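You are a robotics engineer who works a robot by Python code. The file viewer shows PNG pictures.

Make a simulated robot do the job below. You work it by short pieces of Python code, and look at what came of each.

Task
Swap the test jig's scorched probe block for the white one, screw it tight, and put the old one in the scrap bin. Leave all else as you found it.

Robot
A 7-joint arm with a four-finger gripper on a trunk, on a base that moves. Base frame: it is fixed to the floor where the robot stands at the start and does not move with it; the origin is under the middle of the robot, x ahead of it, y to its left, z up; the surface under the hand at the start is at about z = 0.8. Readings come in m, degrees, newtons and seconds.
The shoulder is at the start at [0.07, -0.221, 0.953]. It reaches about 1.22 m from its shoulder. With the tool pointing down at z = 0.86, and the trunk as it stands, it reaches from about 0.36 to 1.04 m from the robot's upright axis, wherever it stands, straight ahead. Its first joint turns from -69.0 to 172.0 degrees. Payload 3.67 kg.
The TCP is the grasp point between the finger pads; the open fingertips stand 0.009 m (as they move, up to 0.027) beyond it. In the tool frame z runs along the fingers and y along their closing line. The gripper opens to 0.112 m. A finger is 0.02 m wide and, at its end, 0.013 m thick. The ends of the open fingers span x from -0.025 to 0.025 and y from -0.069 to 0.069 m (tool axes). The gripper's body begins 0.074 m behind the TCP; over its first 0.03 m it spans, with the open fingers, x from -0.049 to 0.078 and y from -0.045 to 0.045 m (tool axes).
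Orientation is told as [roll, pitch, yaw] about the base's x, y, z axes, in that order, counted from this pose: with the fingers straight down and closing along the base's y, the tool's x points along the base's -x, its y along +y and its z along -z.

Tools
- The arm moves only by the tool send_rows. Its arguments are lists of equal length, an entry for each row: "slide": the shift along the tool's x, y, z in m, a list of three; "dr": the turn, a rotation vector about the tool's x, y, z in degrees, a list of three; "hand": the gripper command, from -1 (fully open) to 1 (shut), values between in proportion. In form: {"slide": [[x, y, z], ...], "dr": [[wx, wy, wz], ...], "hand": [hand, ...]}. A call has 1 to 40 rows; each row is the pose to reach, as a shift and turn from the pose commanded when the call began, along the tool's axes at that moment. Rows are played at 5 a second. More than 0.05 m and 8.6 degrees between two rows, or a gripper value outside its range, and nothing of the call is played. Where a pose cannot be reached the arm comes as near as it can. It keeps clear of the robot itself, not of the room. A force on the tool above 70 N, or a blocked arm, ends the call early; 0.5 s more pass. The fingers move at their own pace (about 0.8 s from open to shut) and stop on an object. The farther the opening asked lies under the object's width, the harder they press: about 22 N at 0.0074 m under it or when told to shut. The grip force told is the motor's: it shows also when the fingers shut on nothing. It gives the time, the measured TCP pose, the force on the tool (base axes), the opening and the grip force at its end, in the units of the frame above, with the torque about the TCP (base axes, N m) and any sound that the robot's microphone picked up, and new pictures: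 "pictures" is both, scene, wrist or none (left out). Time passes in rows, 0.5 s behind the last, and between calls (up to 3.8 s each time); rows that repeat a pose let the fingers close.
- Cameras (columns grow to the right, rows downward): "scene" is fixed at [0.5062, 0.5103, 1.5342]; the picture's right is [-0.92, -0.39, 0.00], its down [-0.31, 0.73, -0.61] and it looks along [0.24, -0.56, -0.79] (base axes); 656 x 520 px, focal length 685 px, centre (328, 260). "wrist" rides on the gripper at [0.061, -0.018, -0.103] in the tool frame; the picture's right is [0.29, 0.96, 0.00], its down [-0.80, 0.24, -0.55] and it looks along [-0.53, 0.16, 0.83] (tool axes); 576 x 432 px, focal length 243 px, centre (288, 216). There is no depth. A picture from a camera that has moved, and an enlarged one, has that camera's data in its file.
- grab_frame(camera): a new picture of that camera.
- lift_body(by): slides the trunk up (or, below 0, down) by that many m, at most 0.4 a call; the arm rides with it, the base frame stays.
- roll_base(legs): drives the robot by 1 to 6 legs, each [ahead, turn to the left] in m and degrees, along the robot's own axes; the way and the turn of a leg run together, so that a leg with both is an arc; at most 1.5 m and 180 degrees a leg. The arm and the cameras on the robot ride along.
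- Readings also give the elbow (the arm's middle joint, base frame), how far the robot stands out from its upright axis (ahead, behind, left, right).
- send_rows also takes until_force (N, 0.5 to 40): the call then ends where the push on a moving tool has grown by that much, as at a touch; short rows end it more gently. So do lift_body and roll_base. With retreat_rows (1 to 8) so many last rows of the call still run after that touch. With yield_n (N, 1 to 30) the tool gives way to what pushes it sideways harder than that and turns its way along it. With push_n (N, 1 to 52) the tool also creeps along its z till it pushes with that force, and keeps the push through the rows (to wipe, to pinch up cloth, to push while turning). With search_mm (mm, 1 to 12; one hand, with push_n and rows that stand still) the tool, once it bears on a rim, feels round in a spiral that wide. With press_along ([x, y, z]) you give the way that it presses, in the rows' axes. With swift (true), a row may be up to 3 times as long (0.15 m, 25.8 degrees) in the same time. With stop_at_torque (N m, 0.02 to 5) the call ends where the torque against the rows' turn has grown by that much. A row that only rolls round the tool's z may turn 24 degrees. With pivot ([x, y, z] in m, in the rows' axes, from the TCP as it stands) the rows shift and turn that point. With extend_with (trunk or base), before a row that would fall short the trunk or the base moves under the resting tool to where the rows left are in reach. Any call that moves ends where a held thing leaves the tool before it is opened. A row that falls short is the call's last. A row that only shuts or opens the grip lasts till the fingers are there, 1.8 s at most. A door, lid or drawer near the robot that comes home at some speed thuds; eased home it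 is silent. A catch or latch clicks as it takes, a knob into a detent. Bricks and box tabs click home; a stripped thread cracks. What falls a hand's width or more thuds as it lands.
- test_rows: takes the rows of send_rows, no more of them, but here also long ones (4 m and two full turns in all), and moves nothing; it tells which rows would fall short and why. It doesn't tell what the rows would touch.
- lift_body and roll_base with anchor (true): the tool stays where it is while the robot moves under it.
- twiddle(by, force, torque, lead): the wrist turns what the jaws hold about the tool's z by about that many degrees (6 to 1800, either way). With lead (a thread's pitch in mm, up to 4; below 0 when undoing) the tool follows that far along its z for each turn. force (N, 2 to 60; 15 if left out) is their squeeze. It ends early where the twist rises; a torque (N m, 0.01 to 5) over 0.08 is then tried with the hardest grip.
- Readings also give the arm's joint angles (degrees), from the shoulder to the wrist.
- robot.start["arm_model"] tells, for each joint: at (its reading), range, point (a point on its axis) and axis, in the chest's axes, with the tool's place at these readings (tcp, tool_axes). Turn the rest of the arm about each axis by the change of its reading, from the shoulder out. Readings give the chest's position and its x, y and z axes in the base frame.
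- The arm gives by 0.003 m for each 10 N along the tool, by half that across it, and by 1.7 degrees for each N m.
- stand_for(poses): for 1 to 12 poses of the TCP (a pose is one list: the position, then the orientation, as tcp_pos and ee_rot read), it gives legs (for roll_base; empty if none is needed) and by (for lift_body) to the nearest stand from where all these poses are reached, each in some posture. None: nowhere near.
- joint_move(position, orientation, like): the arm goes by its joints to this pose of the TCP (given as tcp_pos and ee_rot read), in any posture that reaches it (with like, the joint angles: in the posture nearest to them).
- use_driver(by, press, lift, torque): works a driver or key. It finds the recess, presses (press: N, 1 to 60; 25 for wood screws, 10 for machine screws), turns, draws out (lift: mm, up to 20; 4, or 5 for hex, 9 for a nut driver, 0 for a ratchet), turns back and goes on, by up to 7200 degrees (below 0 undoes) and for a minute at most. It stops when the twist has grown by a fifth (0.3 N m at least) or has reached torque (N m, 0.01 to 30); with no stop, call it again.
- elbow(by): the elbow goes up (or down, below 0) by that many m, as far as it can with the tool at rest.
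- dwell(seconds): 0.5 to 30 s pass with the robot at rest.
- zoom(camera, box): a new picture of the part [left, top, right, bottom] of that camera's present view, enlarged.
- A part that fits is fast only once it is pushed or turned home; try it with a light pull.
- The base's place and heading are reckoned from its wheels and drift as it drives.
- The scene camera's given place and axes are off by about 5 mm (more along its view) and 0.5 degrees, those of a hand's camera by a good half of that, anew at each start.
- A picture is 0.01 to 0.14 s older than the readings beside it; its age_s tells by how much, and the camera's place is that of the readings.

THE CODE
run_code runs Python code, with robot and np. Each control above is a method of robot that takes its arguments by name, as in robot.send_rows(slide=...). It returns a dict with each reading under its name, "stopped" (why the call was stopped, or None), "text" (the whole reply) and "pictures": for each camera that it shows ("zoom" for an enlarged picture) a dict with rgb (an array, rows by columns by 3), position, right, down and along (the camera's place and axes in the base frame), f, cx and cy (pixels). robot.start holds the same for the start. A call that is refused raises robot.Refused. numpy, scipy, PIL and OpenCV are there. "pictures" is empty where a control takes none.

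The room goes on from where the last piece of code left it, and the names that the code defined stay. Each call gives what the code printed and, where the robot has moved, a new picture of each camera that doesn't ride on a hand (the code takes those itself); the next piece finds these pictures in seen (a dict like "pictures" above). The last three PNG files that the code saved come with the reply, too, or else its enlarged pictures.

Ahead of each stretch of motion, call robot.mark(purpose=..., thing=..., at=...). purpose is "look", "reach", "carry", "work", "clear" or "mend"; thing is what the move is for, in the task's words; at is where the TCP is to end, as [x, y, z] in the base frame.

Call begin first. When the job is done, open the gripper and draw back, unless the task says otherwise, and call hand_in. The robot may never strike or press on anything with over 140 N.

Request:
begin()

```text
The code runs in /workdir/runs/start0.
time_s: 0.0
tcp_pos: [0.5194, 0.1412, 1.0431]
ee_rot: [0.0, 0.0, 0.0]
ft_force: [0.5, 0.2, 0.6]
wrist_torque: [-0.01, 0.0, 0.02]
opening: 0.112
grip_force: 0.0
joint angles: [168.8, -3.8, 41.5, 106.8, -5.2, -62.3, 43.8]
elbow: [0.1995, -0.1655, 1.4548]
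trunk travel left (down, up): [-0.401, 0.439]
robot x, y, heading: [-0.0032, 0.0021, -0.1]
stands out: [0.586, 0.28, 0.3, 0.3]
chest position: [-0.0009, -0.0004, 0.9522]
chest axes: [[1.0, 0.0, -0.0001], [0.0, 1.0, 0.0001], [0.0001, -0.0001, 1.0]]
at 0 s; pictures: scene
```

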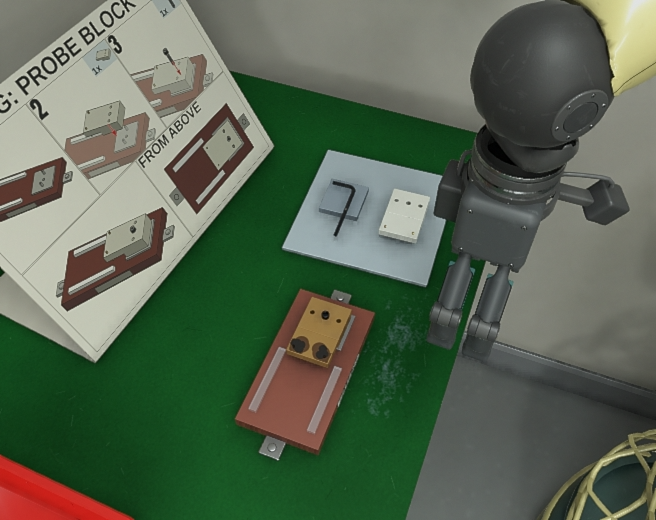

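```python
from PIL import Image
def save(p,name):
    Image.fromarray(np.asarray(p['rgb']).astype(np.uint8)).save(name)
print(robot.start.keys())
print(robot.start['arm_model'])
z=robot.zoom(camera='scene',box=[0,0,290,370]); save(z['pictures']['zoom'],'a.png')
z=robot.zoom(camera='scene',box=[220,270,400,470]); save(z['pictures']['zoom'],'b.png')
w=robot.grab_frame(camera='wrist'); save(w['pictures']['wrist'],'c.png')
print(w['text']); print({k:v for k,v in w['pictures']['wrist'].items() if k!='rgb'})
print({k:v for k,v in z['pictures']['zoom'].items() if k!='rgb'}, z['pictures']['zoom']['rgb'].shape)
```

```text
dict_keys(['stopped', 'text', 'time_s', 'tcp_pos', 'ee_rot', 'ft_force', 'wrist_torque', 'opening', 'grip_force', 'joint angles', 'elbow', 'trunk travel left (down, up)', 'robot x, y, heading', 'stands out', 'chest position', 'chest axes', 'pictures', 'arm_model'])
{'at': [168.78, -3.84, 41.47, 106.8, -5.16, -62.33, 43.78], 'range': [[-66.0, 170.0], [-23.0, 147.0], [-147.0, 147.0], [2.0, 144.0], [-164.0, 164.0], [-115.0, 115.0], [-172.0, 172.0]], 'point': [[0.0699, -0.1361, 0.0001], [0.0699, -0.2214, 0.0001], [0.1002, -0.2109, 0.1528], [0.1974, -0.1623, 0.5021], [0.31, -0.0588, 0.4631], [0.5187, 0.1413, 0.3116], [0.5187, 0.1413, 0.2566]], 'axis': [[0.0, -1.0, 0.0001], [0.9809, 0.0, -0.1945], [0.1941, 0.0671, 0.9787], [-0.6593, 0.7476, 0.0795], [0.6393, 0.6131, -0.4641], [0.6923, -0.7216, 0.0002], [0.0003, 0.0001, -1.0]], 'slides': [False, False, False, False, False, False, False], 'tcp': [0.5188, 0.1413, 0.0901], 'tool_axes': [[-1.0, -0.0005, -0.0003], [-0.0005, 1.0, 0.0001], [0.0003, 0.0001, -1.0]]}
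taken
{'position': array([0.4585, 0.1226, 1.1459]), 'right': array([-2.884e-01,  9.576e-01, -3.000e-04]), 'down': array([0.7969, 0.2402, 0.5543]), 'along': array([ 0.5308,  0.1596, -0.8323]), 'f': 242.6, 'cx': 288.0, 'cy': 216.0, 'age_s': 0.047}
{'position': array([0.5062, 0.5103, 1.5342]), 'right': array([-0.9206, -0.3905,  0.    ]), 'down': array([-0.3094,  0.7295, -0.61  ]), 'along': array([ 0.2382, -0.5616, -0.7924]), 'f': 1781.7, 'cx': 374.8, 'cy': -26.0, 'age_s': 0.07} (520, 656, 3)
at 0 s; pictures: a.png, b.png, c.png
```

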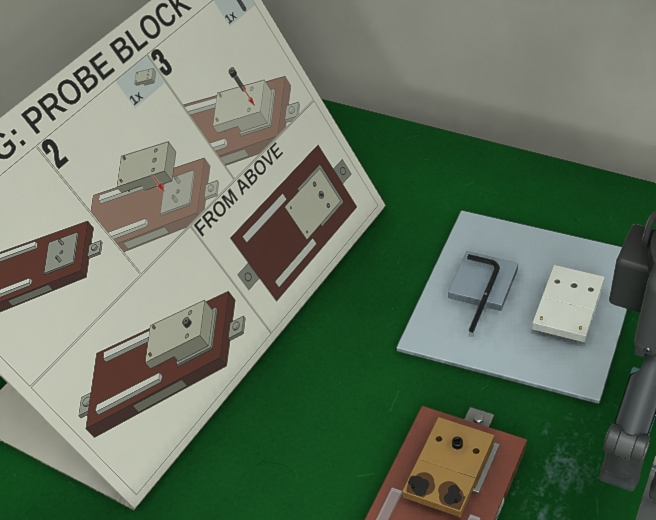

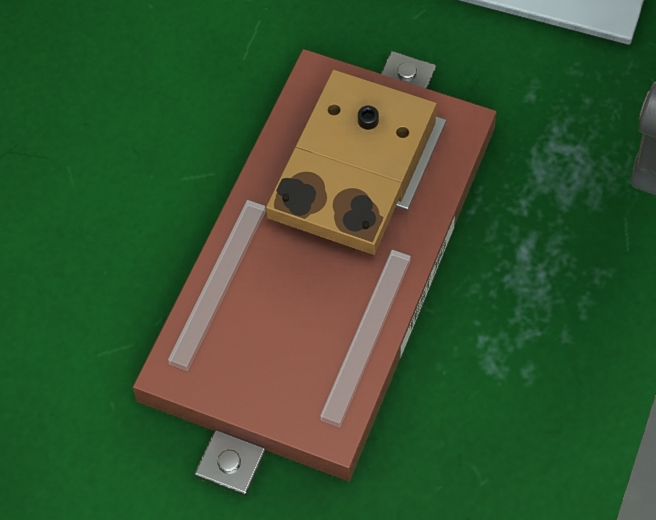

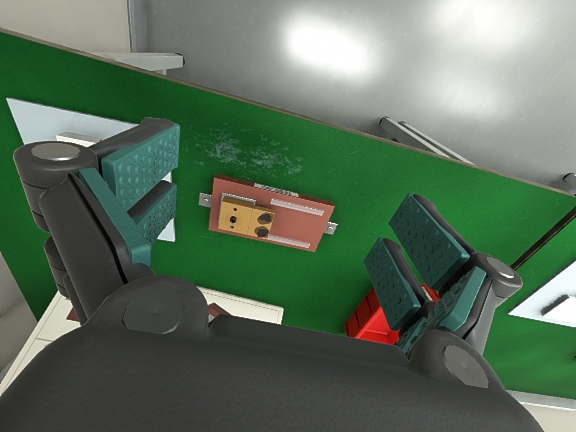

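```python
z=robot.zoom(camera='scene',box=[50,0,230,180]); save(z['pictures']['zoom'],'a.png')
z=robot.zoom(camera='scene',box=[140,90,280,230]); save(z['pictures']['zoom'],'b.png')
z=robot.zoom(camera='scene',box=[305,160,445,260]); save(z['pictures']['zoom'],'c.png')
```

```text
at 0 s; pictures: a.png, b.png, c.png
```

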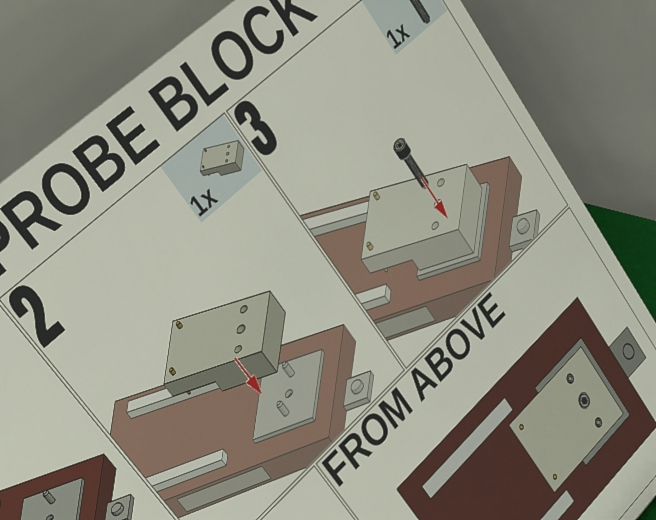

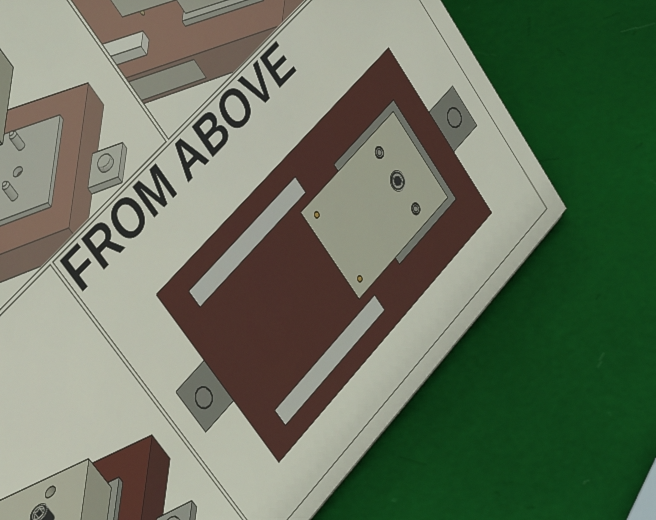

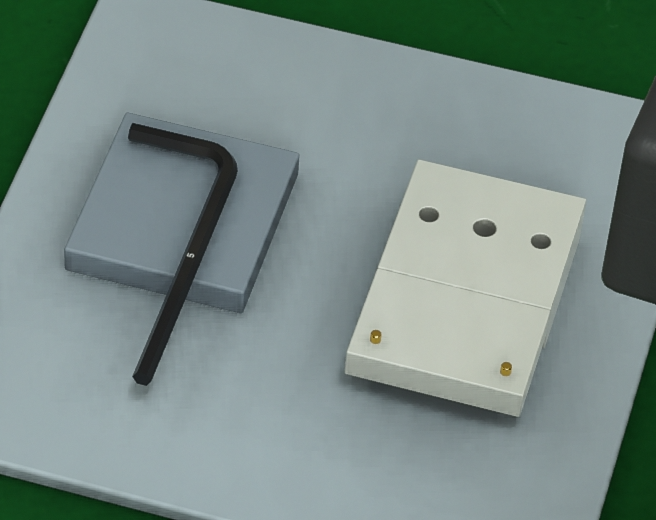

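```python
z=robot.zoom(camera='scene',box=[0,120,190,320]); save(z['pictures']['zoom'],'a.png')
z=robot.zoom(camera='wrist',box=[400,200,576,400]); save(z['pictures']['zoom'],'b.png')
z=robot.zoom(camera='wrist',box=[190,160,345,270]); save(z['pictures']['zoom'],'c.png')
```

```text
at 0 s; pictures: a.png, b.png, c.png
```

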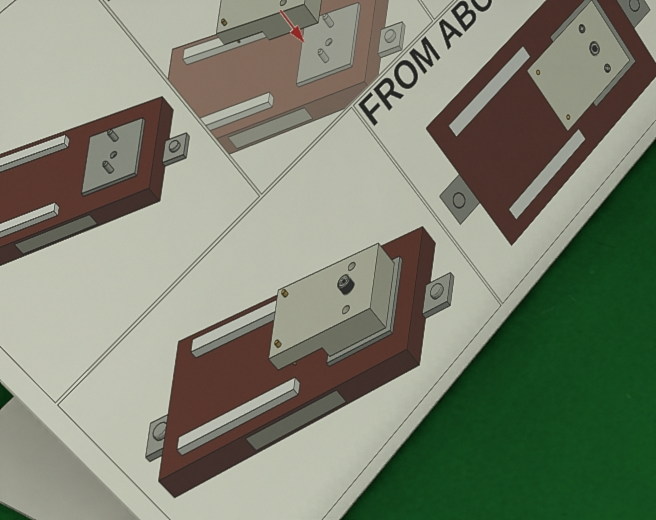

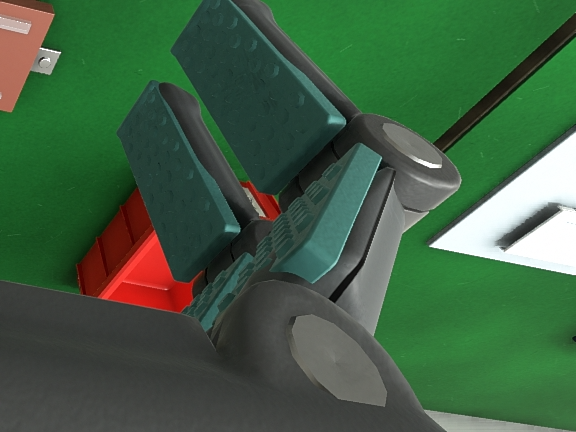

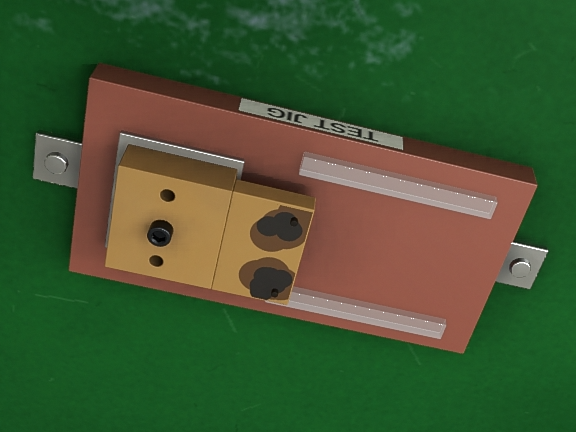

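```python
z=robot.zoom(camera='scene',box=[300,170,390,245]); save(z['pictures']['zoom'],'a.png'); Zkey=z['pictures']['zoom']
z=robot.zoom(camera='scene',box=[275,290,375,370]); save(z['pictures']['zoom'],'b.png'); Zblk=z['pictures']['zoom']
z=robot.zoom(camera='wrist',box=[476,250,576,400]); save(z['pictures']['zoom'],'c.png')
```

```text
at 0 s; pictures: a.png, b.png, c.png
```

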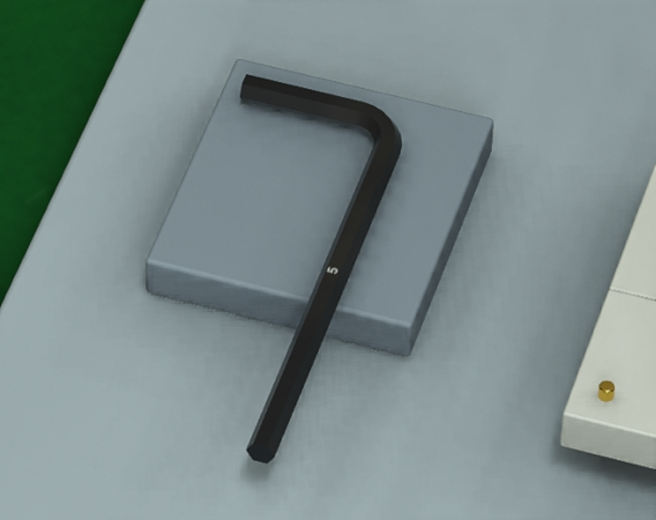

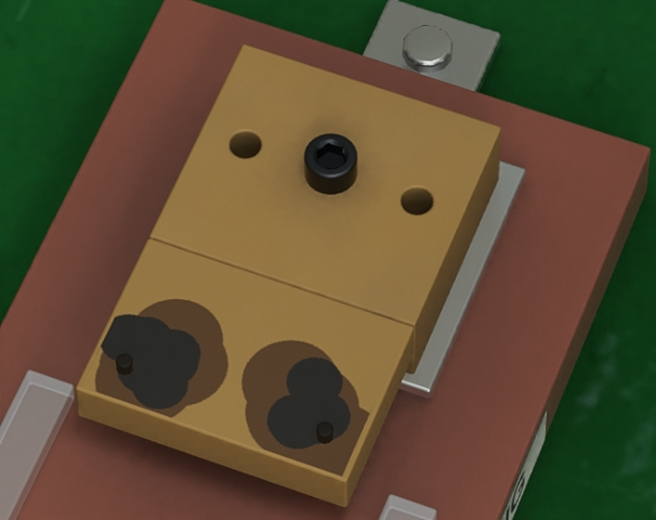

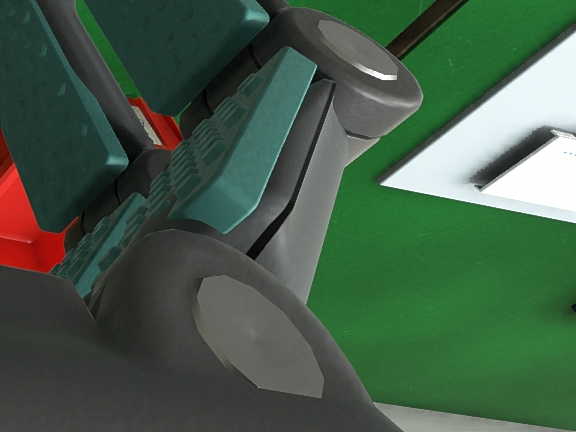

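```python
from scipy.spatial.transform import Rotation as Rot
np.set_printoptions(precision=4,suppress=True,linewidth=160)
def ray(p,u,v):
    d=np.array(p['along'])+np.array(p['right'])*(u-p['cx'])/p['f']+np.array(p['down'])*(v-p['cy'])/p['f']
    return np.array(p['position']),d/np.linalg.norm(d)
def onz(p,u,v,z):
    o,d=ray(p,u,v); return o+d*(z-o[2])/d[2]
def tri(*obs):
    A=np.zeros((3,3));b=np.zeros(3);rs=[]
    for p,u,v in obs:
        o,d=ray(p,u,v);M=np.eye(3)-np.outer(d,d);A+=M;b+=M@o;rs.append((o,M))
    x=np.linalg.solve(A,b); return x,[round(float(np.linalg.norm(M@(x-o))),4) for o,M in rs]
def proj(p,X):
    d=np.array(X)-np.array(p['position']); a=d@np.array(p['along'])
    return np.array([p['cx']+p['f']*(d@np.array(p['right']))/a,p['cy']+p['f']*(d@np.array(p['down']))/a]).T
Wj=robot.zoom(camera='wrist',box=[190,160,345,270])['pictures']['zoom']
Sj=robot.zoom(camera='scene',box=[220,270,400,470])['pictures']['zoom']
S0=robot.grab_frame(camera='scene')['pictures']['scene']; W0=w['pictures']['wrist']
pairs={'screw':((367.5,115),(159,236)),'holeA':((334,110),(156,261)),'holeB':((402.5,132),(167.5,195.5)),
'blk1':((333,70),(107,265)),'blk2':((436,102),(119,168)),'blk3':((375,243),(314,211)),
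'jig1':((304,50),(70,270)),'jig2':((496,112),(90,78)),'jig3':((351,468),(536,184)),'jig4':((134,387),(465,353)),
'bolt1':((407,70),(55,163)),'bolt2':((229,460),(521,268))}
for k,(a,b) in pairs.items(): print(k,*tri((Sj,*a),(Wj,*b)))
z=robot.zoom(camera='wrist',box=[0,80,200,250]); save(z['pictures']['zoom'],'a.png'); Wt=z['pictures']['zoom']
z=robot.zoom(camera='wrist',box=[205,185,290,250]); save(z['pictures']['zoom'],'b.png'); Wb=z['pictures']['zoom']
z=robot.zoom(camera='scene',box=[360,175,450,250]); save(z['pictures']['zoom'],'c.png'); Zw=z['pictures']['zoom']
```

```text
screw [0.6823 0.1017 0.8474] [0.002, 0.002]
holeA [0.699  0.1023 0.8425] [0.002, 0.002]
holeB [0.665  0.1015 0.8433] [0.002, 0.002]
blk1 [0.7082 0.0824 0.8419] [0.0027, 0.0027]
blk2 [0.6566 0.0814 0.8452] [0.002, 0.002]
blk3 [0.6541 0.1593 0.8444] [0.0016, 0.0016]
jig1 [0.7322 0.0643 0.8214] [0.0025, 0.0025]
jig2 [0.633  0.0621 0.8238] [0.0018, 0.0018]
jig3 [0.6275 0.2484 0.8222] [0.0007, 0.0007]
jig4 [0.7264 0.2524 0.8221] [0.0018, 0.0018]
bolt1 [0.6833 0.0502 0.8132] [0.0025, 0.0025]
bolt2 [0.677  0.2626 0.8133] [0.0016, 0.0016]
at 0 s; pictures: a.png, b.png, c.png
```

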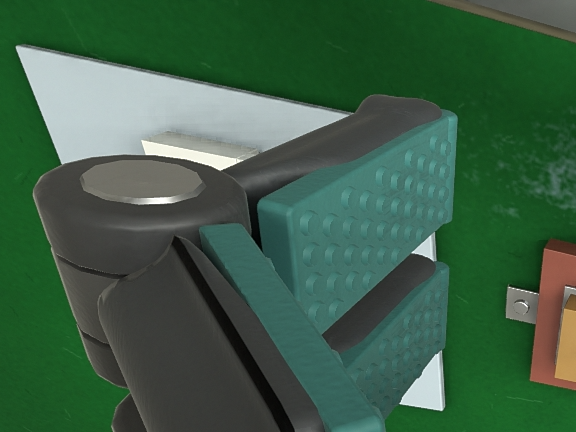

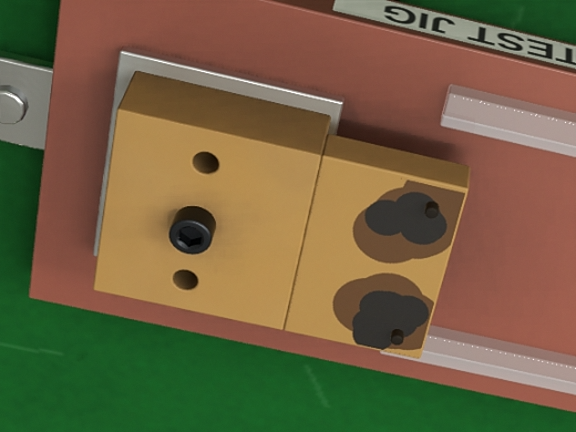

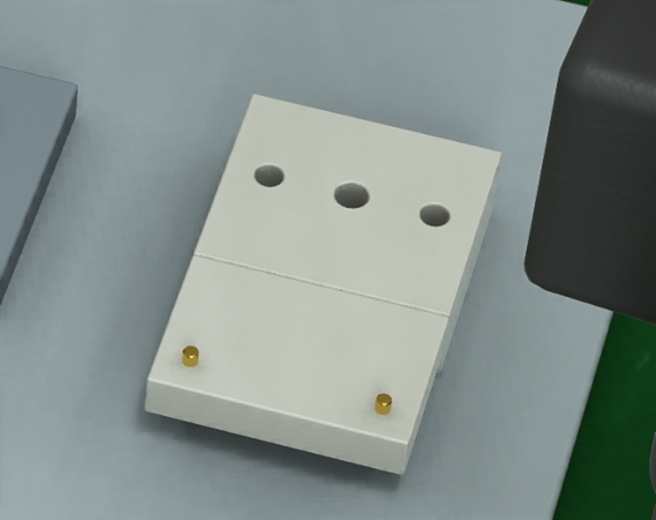

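```python
zt=0.802
print('tray',[onz(S0,*p,zt+.004) for p in [(329,150),(282,248),(427,284)]])
print('tray w',onz(Wt,17,45,zt+.004),onz(Wt,443,410,zt+.004))
print('rest top',[onz(Zkey,*p,zt+.016) for p in [(237,59),(493,119),(412,326),(147,260)]])
print('rest bot',[onz(Zkey,*p,zt+.004) for p in [(410,355),(147,291)]])
print('key',[onz(Zkey,*p,zt+.0185) for p in [(244,88),(350,111),(384,160),(261,452)]])
print('white',[onz(Zw,*p,zt+.024) for p in [(253,95),(501,153),(407,443),(147,378),(269,175),(351.5,195),(434.5,215)]])
print('old',[onz(Zblk,*p,0.843) for p in [(244,45),(501,127),(347,479),(78,386),(245,145),(417,201)]])
print('sheet',[onz(S0,*p,zt) for p in [(274,147),(95,362),(0,313)]])
print('edge',[onz(S0,*p,zt) for p in [(408,519),(480,280),(470,131),(235,72)]])
print('edge w',[onz(W0,*p,zt) for p in [(0,33),(576,197),(576,207),(515,265)]])
for zz in (0.8,0.86): print('bin',[onz(S0,*p,zz) for p in [(0,457),(130,519)]],[onz(W0,*p,zz) for p in [(345,325),(373,288),(425,285),(440,300)]])
z=robot.zoom(camera='scene',box=[400,150,656,380]); save(z['pictures']['zoom'],'a.png'); Zh=z['pictures']['zoom']
z=robot.zoom(camera='scene',box=[410,250,530,370]); save(z['pictures']['zoom'],'b.png'); Zf=z['pictures']['zoom']
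im=np.asarray(Zkey['rgb']).astype(float)[40:500,200:450]; im=np.clip((im/255)**0.5*330,0,255)
Image.fromarray(im.astype(np.uint8)).resize((625,1150),Image.LANCZOS).save('c.png')
```

```text
tray [array([ 0.8066, -0.2019,  0.806 ]), array([ 0.7907, -0.0003,  0.806 ]), array([ 0.5906, -0.0199,  0.806 ])]
tray w [ 0.6055 -0.2068  0.806 ] [0.7874 0.0066 0.806 ]
rest top [array([ 0.7746, -0.1369,  0.818 ]), array([ 0.7191, -0.1417,  0.818 ]), array([ 0.7137, -0.0823,  0.818 ]), array([ 0.7695, -0.0778,  0.818 ])]
rest bot [array([ 0.7147, -0.0848,  0.806 ]), array([ 0.7705, -0.0799,  0.806 ])]
key [array([ 0.7691, -0.1275,  0.8205]), array([ 0.7464, -0.13  ,  0.8205]), array([ 0.7348, -0.1199,  0.8205]), array([ 0.7281, -0.0384,  0.8205])]
white [array([ 0.6825, -0.1457,  0.826 ]), array([ 0.6309, -0.1501,  0.826 ]), array([ 0.6243, -0.0705,  0.826 ]), array([ 0.6761, -0.0663,  0.826 ]), array([ 0.6721, -0.1261,  0.826 ]), array([ 0.655 , -0.1274,  0.826 ]), array([ 0.638 , -0.1288,  0.826 ])]
old [array([0.7097, 0.0805, 0.843 ]), array([0.6583, 0.0787, 0.843 ]), array([0.6558, 0.1578, 0.843 ]), array([0.7072, 0.1593, 0.843 ]), array([0.7004, 0.1009, 0.843 ]), array([0.6665, 0.0998, 0.843 ])]
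sheet [array([ 0.8891, -0.1788,  0.802 ]), array([0.925 , 0.2448, 0.802 ]), array([1.0773, 0.2327, 0.802 ])]
edge [array([0.5161, 0.273 , 0.802 ]), array([ 0.5288, -0.0563,  0.802 ]), array([ 0.6204, -0.3324,  0.802 ]), array([ 1.031 , -0.3199,  0.802 ])]
edge w [array([ 0.5333, -0.1961,  0.802 ]), array([0.508 , 0.6241, 0.802 ]), array([0.5225, 0.6415, 0.802 ]), array([0.6598, 0.6495, 0.802 ])]
bin [array([0.9537, 0.3851, 0.8   ]), array([0.7841, 0.3861, 0.8   ])] [array([0.9454, 0.4147, 0.8   ]), array([0.8036, 0.4159, 0.8   ]), array([0.7633, 0.5166, 0.8   ]), array([0.7966, 0.5777, 0.8   ])]
bin [array([0.9171, 0.3954, 0.86  ]), array([0.7614, 0.3962, 0.86  ])] [array([0.8609, 0.364 , 0.86  ]), array([0.7437, 0.3651, 0.86  ]), array([0.7104, 0.4483, 0.86  ]), array([0.7379, 0.4987, 0.86  ])]
at 0 s; pictures: a.png, b.png, c.png
```

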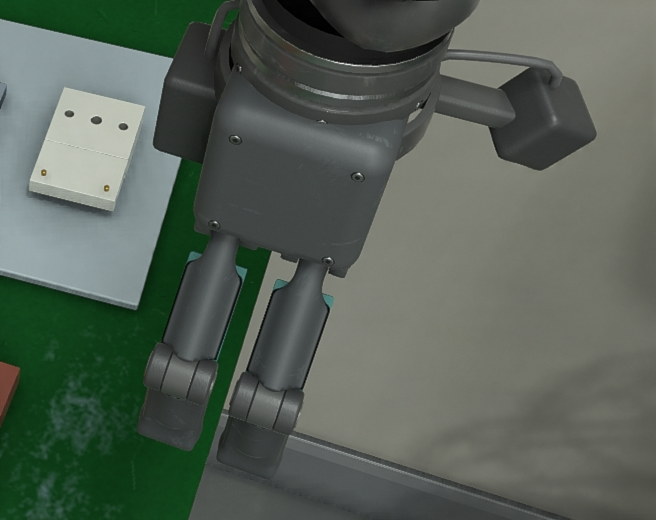

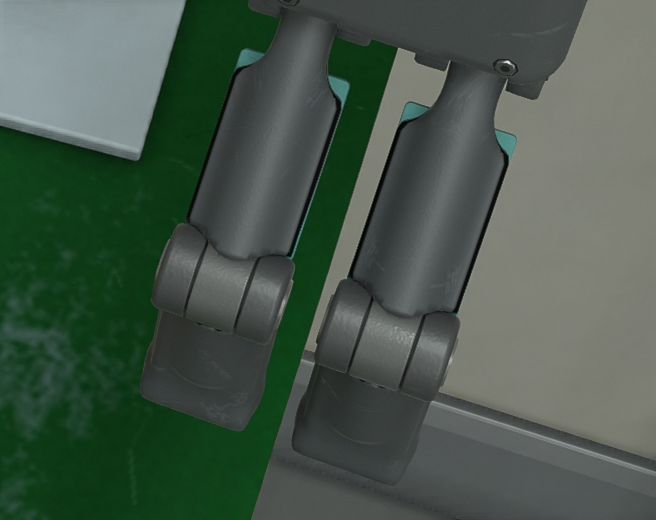

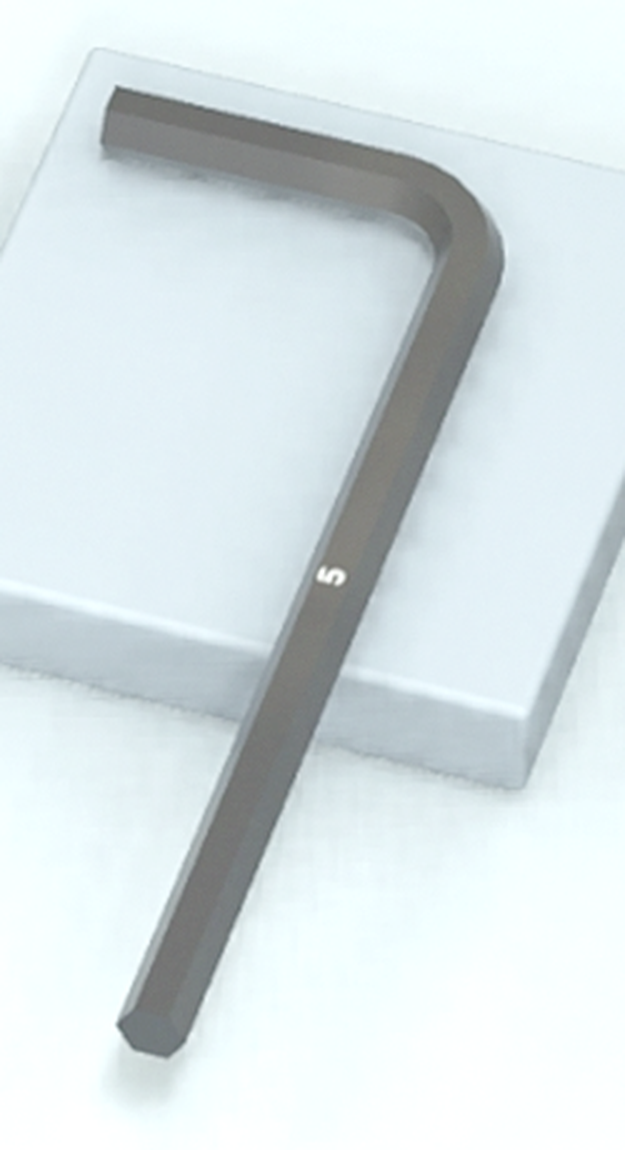

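```python
R0=np.diag([-1.,1,-1])
def Rof(e): return Rot.from_euler('xyz',e,degrees=True).as_matrix()@R0
def eof(R): return Rot.from_matrix(R@R0.T).as_euler('xyz',degrees=True)
tcp0=np.array(robot.start['tcp_pos'])
def ony(p,u,v,y):
    o,d=ray(p,u,v); return o+d*(y-o[1])/d[1]
Wr=robot.zoom(camera='wrist',box=[350,180,530,360])['pictures']['zoom']; save(Wr,'a.png')
Wl=robot.zoom(camera='wrist',box=[40,105,220,285])['pictures']['zoom']; save(Wl,'b.png')
for p in [(457,115),(453,222),(290,207),(312,340),(449,265),(445,348)]:
    print(p,R0.T@(ony(Wt,*p,tcp0[1]-0.056)-tcp0))
help(robot.twiddle); help(robot.use_driver); print([a for a in dir(robot) if not a.startswith('_')])
```

```text
(457, 115) [ 0.0231 -0.056   0.006 ]
(453, 222) [ 0.0026 -0.056   0.0068]
(290, 207) [ 0.025  -0.056  -0.0412]
(312, 340) [ 0.0065 -0.056  -0.0395]
(449, 265) [-0.0063 -0.056   0.0059]
(445, 348) [-0.0267 -0.056   0.0061]
Help on function call in module __main__:

call(**given)

Help on function call in module __main__:

call(**given)

['Refused', 'start']
at 0 s; pictures: a.png, b.png
```

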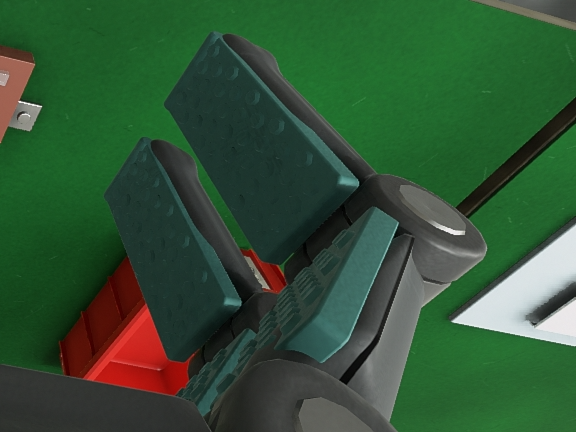

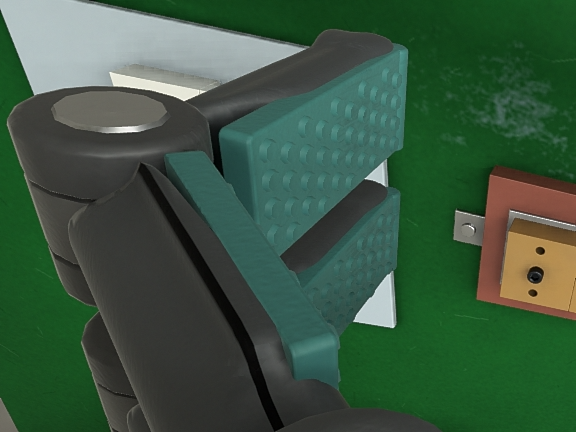

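```python
import time
from scipy.spatial.transform import Slerp
C={'P':tcp0.copy(),'R':Rof(robot.start['ee_rot']),'h':-1.0}
LAST={'r':robot.start}
def hcmd(w): return float(np.clip(1-2*w/0.112,-1,1))
def Rz(a): return Rot.from_euler('z',a,degrees=True).as_matrix()
def rv(R): return Rot.from_matrix(R).as_rotvec(degrees=True)
def Rv(v): return Rot.from_rotvec(np.array(v,float),degrees=True).as_matrix()
def rows(path,P0=None,Ra=None):
    P0=C['P'] if P0 is None else P0; Ra=C['R'] if Ra is None else Ra
    return dict(slide=[(Ra.T@(p-P0)).tolist() for p,R,h in path],dr=[rv(Ra.T@R).tolist() for p,R,h in path],hand=[float(h) for p,R,h in path])
def ease(n,a=0.25):
    t=np.linspace(0,1,2001); v=np.minimum(1,np.minimum(t,1-t)/a); v=v*v*(3-2*v); s=np.cumsum(v); s/=s[-1]
    return np.interp(np.arange(1,n+1)/n,t,s)
def line(P,R=None,h=None,v=0.03,w=7.5,n=None,via=None):
    P=np.array(P,float); R=C['R'] if R is None else R; h=C['h'] if h is None else h
    ctrl=[C['P']]+[np.array(q,float) for q in (via or [])]+[P]
    def bez(s):
        c=list(ctrl)
        while len(c)>1: c=[a*(1-s)+b*s for a,b in zip(c,c[1:])]
        return c[0]
    d=rv(C['R'].T@R)
    m=n or 2
    while True:
        path=[(bez(s),C['R']@Rv(d*s),C['h']+(h-C['h'])*s) for s in ease(m)]
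        ps=np.array([C['P']]+[p[0] for p in path]); ds=np.diff(np.r_[0,ease(m)]).max()
        if n or (np.linalg.norm(np.diff(ps,axis=0),axis=1).max()<=v and ds*np.linalg.norm(d)<=w): return path
        m+=1
def brief(r):
    print('t',r['time_s'],'stop',r['stopped'],'P',np.array(r['tcp_pos']),'rot',r['ee_rot'],'F',r['ft_force'],'T',r['wrist_torque'],'open',r['opening'],r['grip_force'],'q',r['joint angles'],[l for l in r['text'].split('\n') if 'sound' in l or 'mean' in l])
def play(path,quiet=False,**kw):
    r=robot.send_rows(**rows(path),**kw); LAST['r']=r
    if r['stopped']: C.update(P=np.array(r['tcp_pos']),R=Rof(r['ee_rot']),h=path[-1][2])
    else: C.update(P=path[-1][0].copy(),R=path[-1][1].copy(),h=path[-1][2])
    if not quiet: brief(r)
    return r
c30,s30=np.cos(np.pi/6),0.5
KT=np.array([[0,-c30,s30],[-1,0,0],[0,-s30,-c30]])  # tool axes (columns) in key frame (s,e,n)
O_key=np.array([0.7345,-0.128,0.8235]); Rkey=Rz(4.7)
Rg=Rkey@KT; Pg=O_key+Rkey@np.array([0,0.077,0])-0.020*Rg[:,2]
print(Pg,eof(Rg),np.linalg.det(KT))
def Rwork(az):
    e=np.array([np.cos(np.radians(az)),np.sin(np.radians(az)),0]); s=np.array([0,0,-1.]); return np.c_[s,e,np.cross(s,e)]@KT
tipT=np.array([0.077,-0.0286,0.0365]); SC=np.array([0.682,0.1017,0.8485])
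path=[(Pg-0.07*Rg[:,2],Rg,0),(Pg,Rg,0),(Pg+[0,0,.08],Rg,0)]
print(robot.test_rows(**rows(path))['text'])
for az in (30,0,-30,-60,-90,-120):
    R=Rwork(az); t=robot.test_rows(**rows(path+[(SC-R@tipT,R,0)])); print(az,SC-R@tipT,eof(R),np.linalg.norm(rv(Rg.T@R)),t['text'])
print(t)
```

```text
[ 0.7182 -0.0521  0.8408] [-30.   -0.   94.7] 1.0
every row is in reach
30 [0.7573 0.1252 0.8915] [60.  0. 30.] 106.6378313765171 every row is in reach
0 [0.759  0.0844 0.8915] [60.  0.  0.] 122.74964458899537 every row is in reach
-30 [0.74   0.0482 0.8915] [ 60.   0. -30.] 141.68737289193035 every row is in reach
-60 [0.7055 0.0264 0.8915] [ 60.   0. -60.] 162.1834916662181 every row is in reach
-90 [0.6647 0.0247 0.8915] [ 60.   0. -90.] 176.67706416491725 every row is in reach
-120 [0.6285 0.0437 0.8915] [  60.   -0. -120.] 155.65391973356535 would fall short: row 4 (row 4: joint 6, 7 at its end (1 is at the shoulder); short by 0.024 m and 35.0 degrees; another posture of the arm reaches the last pose; with extend_with the robot looks for a place from which the rows are in reach)
{'stopped': None, 'text': 'would fall short: row 4 (row 4: joint 6, 7 at its end (1 is at the shoulder); short by 0.024 m and 35.0 degrees; another posture of the arm reaches the last pose; with extend_with the robot looks for a place from which the rows are in reach)', 'would fall short': 'row 4 (row 4: joint 6, 7 at its end (1 is at the shoulder); short by 0.024 m and 35.0 degrees; another posture of the arm reaches the last pose; with extend_with the robot looks for a place from which the rows are in reach)', 'pictures': {}}
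at 0 s; pictures: scene
```

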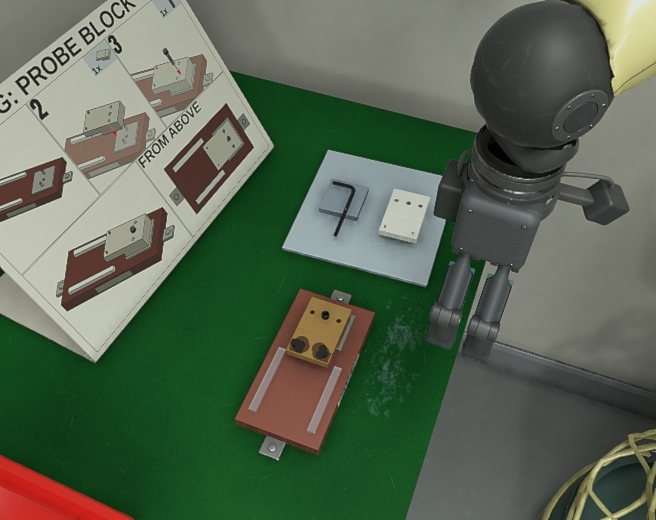

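```python
import cv2,pickle
CAM={'wrist':(576,432,242.6),'scene':(656,520,S0['f'])}
def mosaic(cam,k=4,box=None):
    Wd,Hd,f=CAM[cam]; box=box or [0,0,Wd,Hd]; tw,th=Wd/k,Hd/k
    nx=int(np.ceil((box[2]-box[0])/tw-1e-6)); ny=int(np.ceil((box[3]-box[1])/th-1e-6))
    W_,H_=int((box[2]-box[0])*k),int((box[3]-box[1])*k); out=np.zeros((H_,W_,3),np.uint8)
    F=f*k; cx=(Wd/2-box[0])*k; cy=(Hd/2-box[1])*k
    for i in range(nx):
        for j in range(ny):
            l=min(box[0]+i*tw,Wd-tw); t=min(box[1]+j*th,Hd-th)
            p=robot.zoom(camera=cam,box=[l,t,l+tw,t+th])['pictures']['zoom']; s=F/p['f']
            M=np.array([[s,0,cx-s*p['cx']+0.5*s-0.5],[0,s,cy-s*p['cy']+0.5*s-0.5]])
            im=cv2.warpAffine(np.asarray(p['rgb']).astype(np.uint8),M,(W_,H_),flags=cv2.INTER_LINEAR,borderMode=cv2.BORDER_REPLICATE)
            m=cv2.warpAffine(np.ones(p['rgb'].shape[:2],np.uint8),M,(W_,H_),flags=cv2.INTER_NEAREST)>0
            out[m]=im[m]
    q={kk:np.array(p[kk]) for kk in ('position','right','down','along')}; q.update(rgb=out,f=F,cx=cx,cy=cy,cam=cam,tcp=np.array(LAST['r']['tcp_pos']),rot=np.array(LAST['r']['ee_rot'])); return q
def crop(p,u,v,w,h=None,s=1,g=1.0):
    h=h or w; l=int(round(u-w/2)); t=int(round(v-h/2))
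    im=Image.fromarray(np.asarray(p['rgb']).astype(np.uint8)).crop((l,t,l+w,t+h)).resize((int(w*s),int(h*s)),Image.BICUBIC)
    a=np.asarray(im)
    if g!=1: a=(255*(a/255.)**g).astype(np.uint8)
    q=dict(p); q.update(rgb=a,f=p['f']*s,cx=(p['cx']-l)*s,cy=(p['cy']-t)*s); return q
def zoom(cam,box):
    q=robot.zoom(camera=cam,box=[float(b) for b in box])['pictures']['zoom']; q.update(cam=cam,tcp=np.array(LAST['r']['tcp_pos']),rot=np.array(LAST['r']['ee_rot'])); return q
t0=time.time(); MW={0:mosaic('wrist')}; MS={0:mosaic('scene')}; print(time.time()-t0)
robot.mark(purpose='reach',thing='hex key',at=Pg.tolist())
R1=C['R']@Rv(0.55*rv(C['R'].T@Rg))
r=play(line([0.635,0.02,0.975],R1,hcmd(0.06)))
print(r['text']); print(C['P'],eof(C['R']))
MW[1]=mosaic('wrist'); MS[1]=mosaic('scene')
save(crop(MW[1],1152,864,2304,1728,0.5),'a.png')
```

```text
20.085695505142212
t 2.5 stop None P [0.6344 0.0196 0.9741] rot [-16.7, -6.5, 52.0] F [0.6, -0.2, 0.7] T [0.01, -0.02, -0.02] open 0.0606 0.2 q [155.3, 11.0, 43.3, 113.6, -50.1, -54.5, 15.4] []
time_s: 2.5
tcp_pos: [0.6344, 0.0196, 0.9741]
ee_rot: [-16.7, -6.5, 52.0]
ft_force: [0.6, -0.2, 0.7]
wrist_torque: [0.01, -0.02, -0.02]
opening: 0.0606
grip_force: 0.2
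joint angles: [155.3, 11.0, 43.3, 113.6, -50.1, -54.5, 15.4]
elbow: [0.308, -0.2955, 1.4111]
joints allow a turn about the tool's z of: [190.0, -200.0]
trunk travel left (down, up): [-0.401, 0.439]
robot x, y, heading: [-0.0032, 0.0021, -0.1]
stands out: [0.689, 0.28, 0.3, 0.382]
chest position: [-0.0008, -0.0006, 0.9524]
chest axes: [[1.0, 0.0, -0.0002], [0.0, 1.0, 0.0003], [0.0002, -0.0003, 1.0]]
[0.635 0.02  0.975] [-16.6907  -6.5367  52.1594]
at 2 s; pictures: scene, a.png
```

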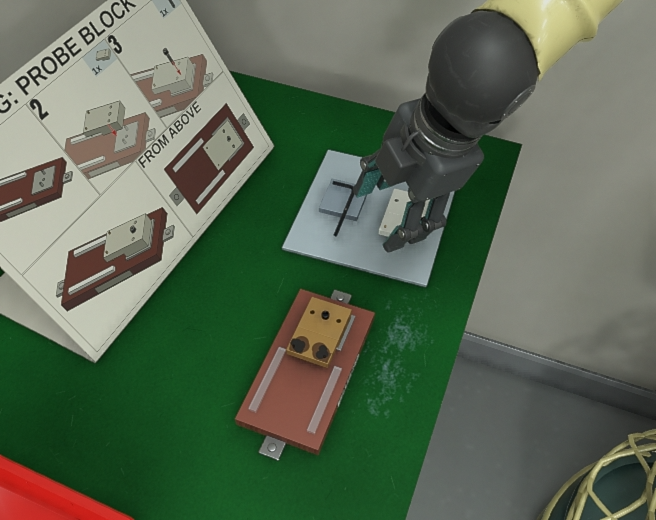

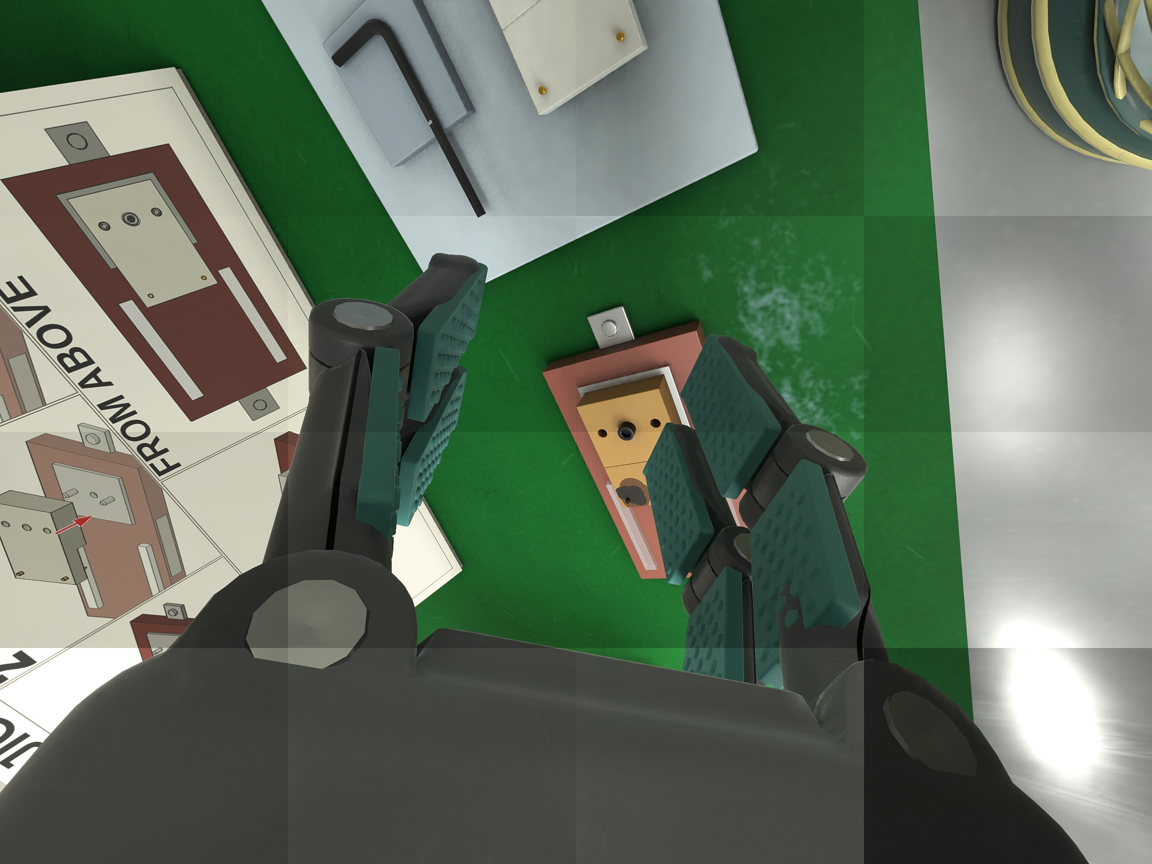

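```python
r=play(line(Pg-0.055*Rg[:,2],Rg,hcmd(0.014),via=[Pg-0.11*Rg[:,2]]))
print(C['P'],eof(C['R']))
MW[2]=mosaic('wrist'); MS[2]=mosaic('scene',box=[200,0,528,390])
save(crop(MW[2],1152,864,2304,1728,0.5),'a.png')
Z2=zoom('scene',[300,140,436,248]); save(Z2,'b.png')
```

```text
t 4.6 stop None P [ 0.6885 -0.0496  0.8906] rot [-30.0, 0.6, 94.7] F [0.5, -0.8, 0.2] T [0.01, 0.01, -0.01] open 0.0153 0.0 q [150.3, 18.0, 34.9, 122.0, -82.2, -36.7, -8.8] []
[ 0.6908 -0.0543  0.8885] [-30.    0.   94.7]
at 5 s; hardest press of base, trunk or arm so far: 40 N; pictures: scene, a.png, b.png
```

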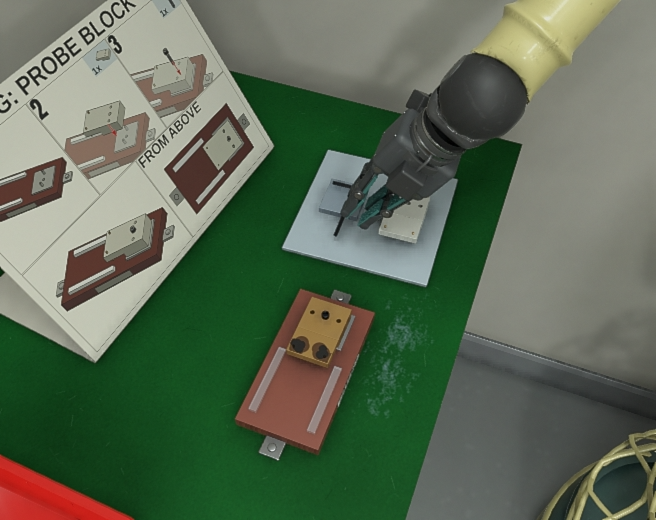

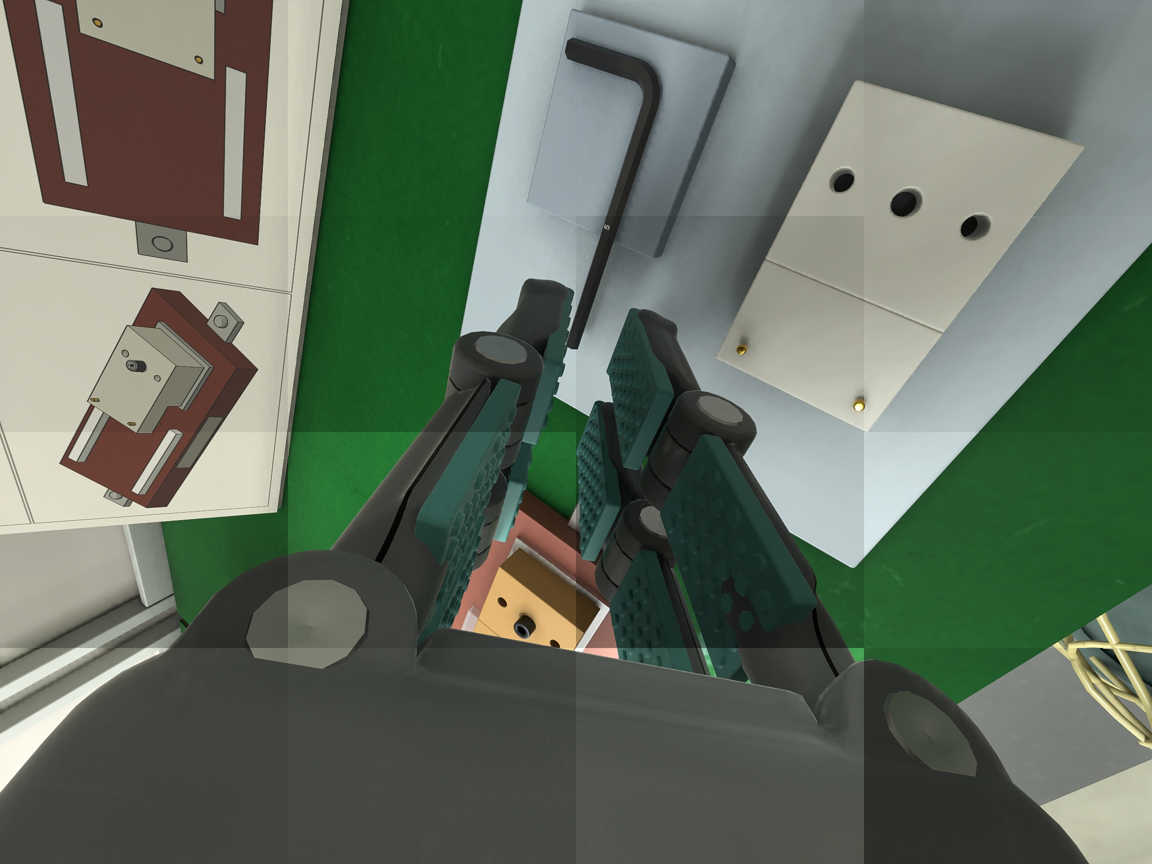

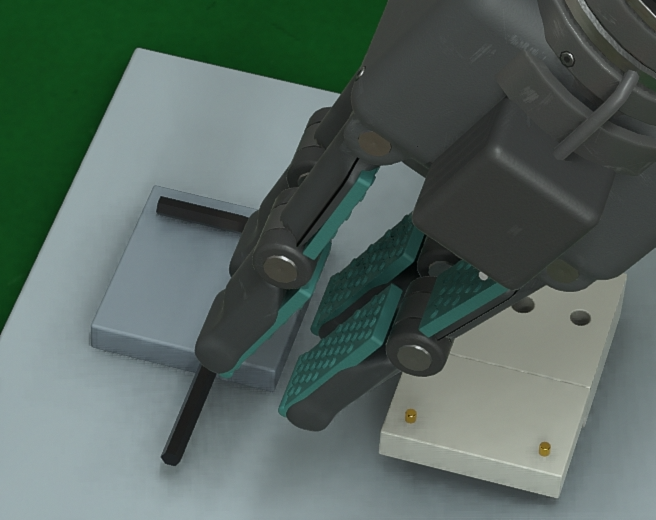

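```python
print(r['text'])
print('floor/wall line',[onz(S0,*p,0.0) for p in [(465,352),(655,420)]],[onz(S0,*p,0.08) for p in [(465,333),(655,398)]])
print('table',[onz(S0,*p,0.805) for p in [(521,144),(235,72),(408,519)]])
save(crop(MS[1],1312,1040,2624,2080,0.45,0.7),'a.png')
save(crop(MW[0],1152,864,2304,1728,0.5),'b.png')
```

```text
time_s: 4.6
tcp_pos: [0.6885, -0.0496, 0.8906]
ee_rot: [-30.0, 0.6, 94.7]
ft_force: [0.5, -0.8, 0.2]
wrist_torque: [0.01, 0.01, -0.01]
opening: 0.0153
grip_force: 0.0
joint angles: [150.3, 18.0, 34.9, 122.0, -82.2, -36.7, -8.8]
elbow: [0.3447, -0.3617, 1.3726]
joints allow a turn about the tool's z of: [270.0, -160.0]
the forearm leant on something, up to 43 N
trunk travel left (down, up): [-0.401, 0.439]
robot x, y, heading: [-0.0033, 0.0021, -0.1]
stands out: [0.721, 0.28, 0.3, 0.444]
chest position: [-0.0021, 0.0033, 0.9516]
chest axes: [[1.0, 0.0002, 0.0024], [-0.0002, 1.0, -0.0047], [-0.0024, 0.0047, 1.0]]
hardest press of base, trunk or arm so far: 40 N
floor/wall line [array([ 0.5284, -0.4403,  0.    ]), array([ 0.0576, -0.4377,  0.    ])] [array([ 0.5422, -0.4428,  0.08  ]), array([ 0.0877, -0.4447,  0.08  ])]
table [array([ 0.5393, -0.331 ,  0.805 ]), array([ 1.0289, -0.3165,  0.805 ]), array([0.516, 0.274, 0.805])]
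at 5 s; hardest press of base, trunk or arm so far: 40 N; pictures: a.png, b.png
```

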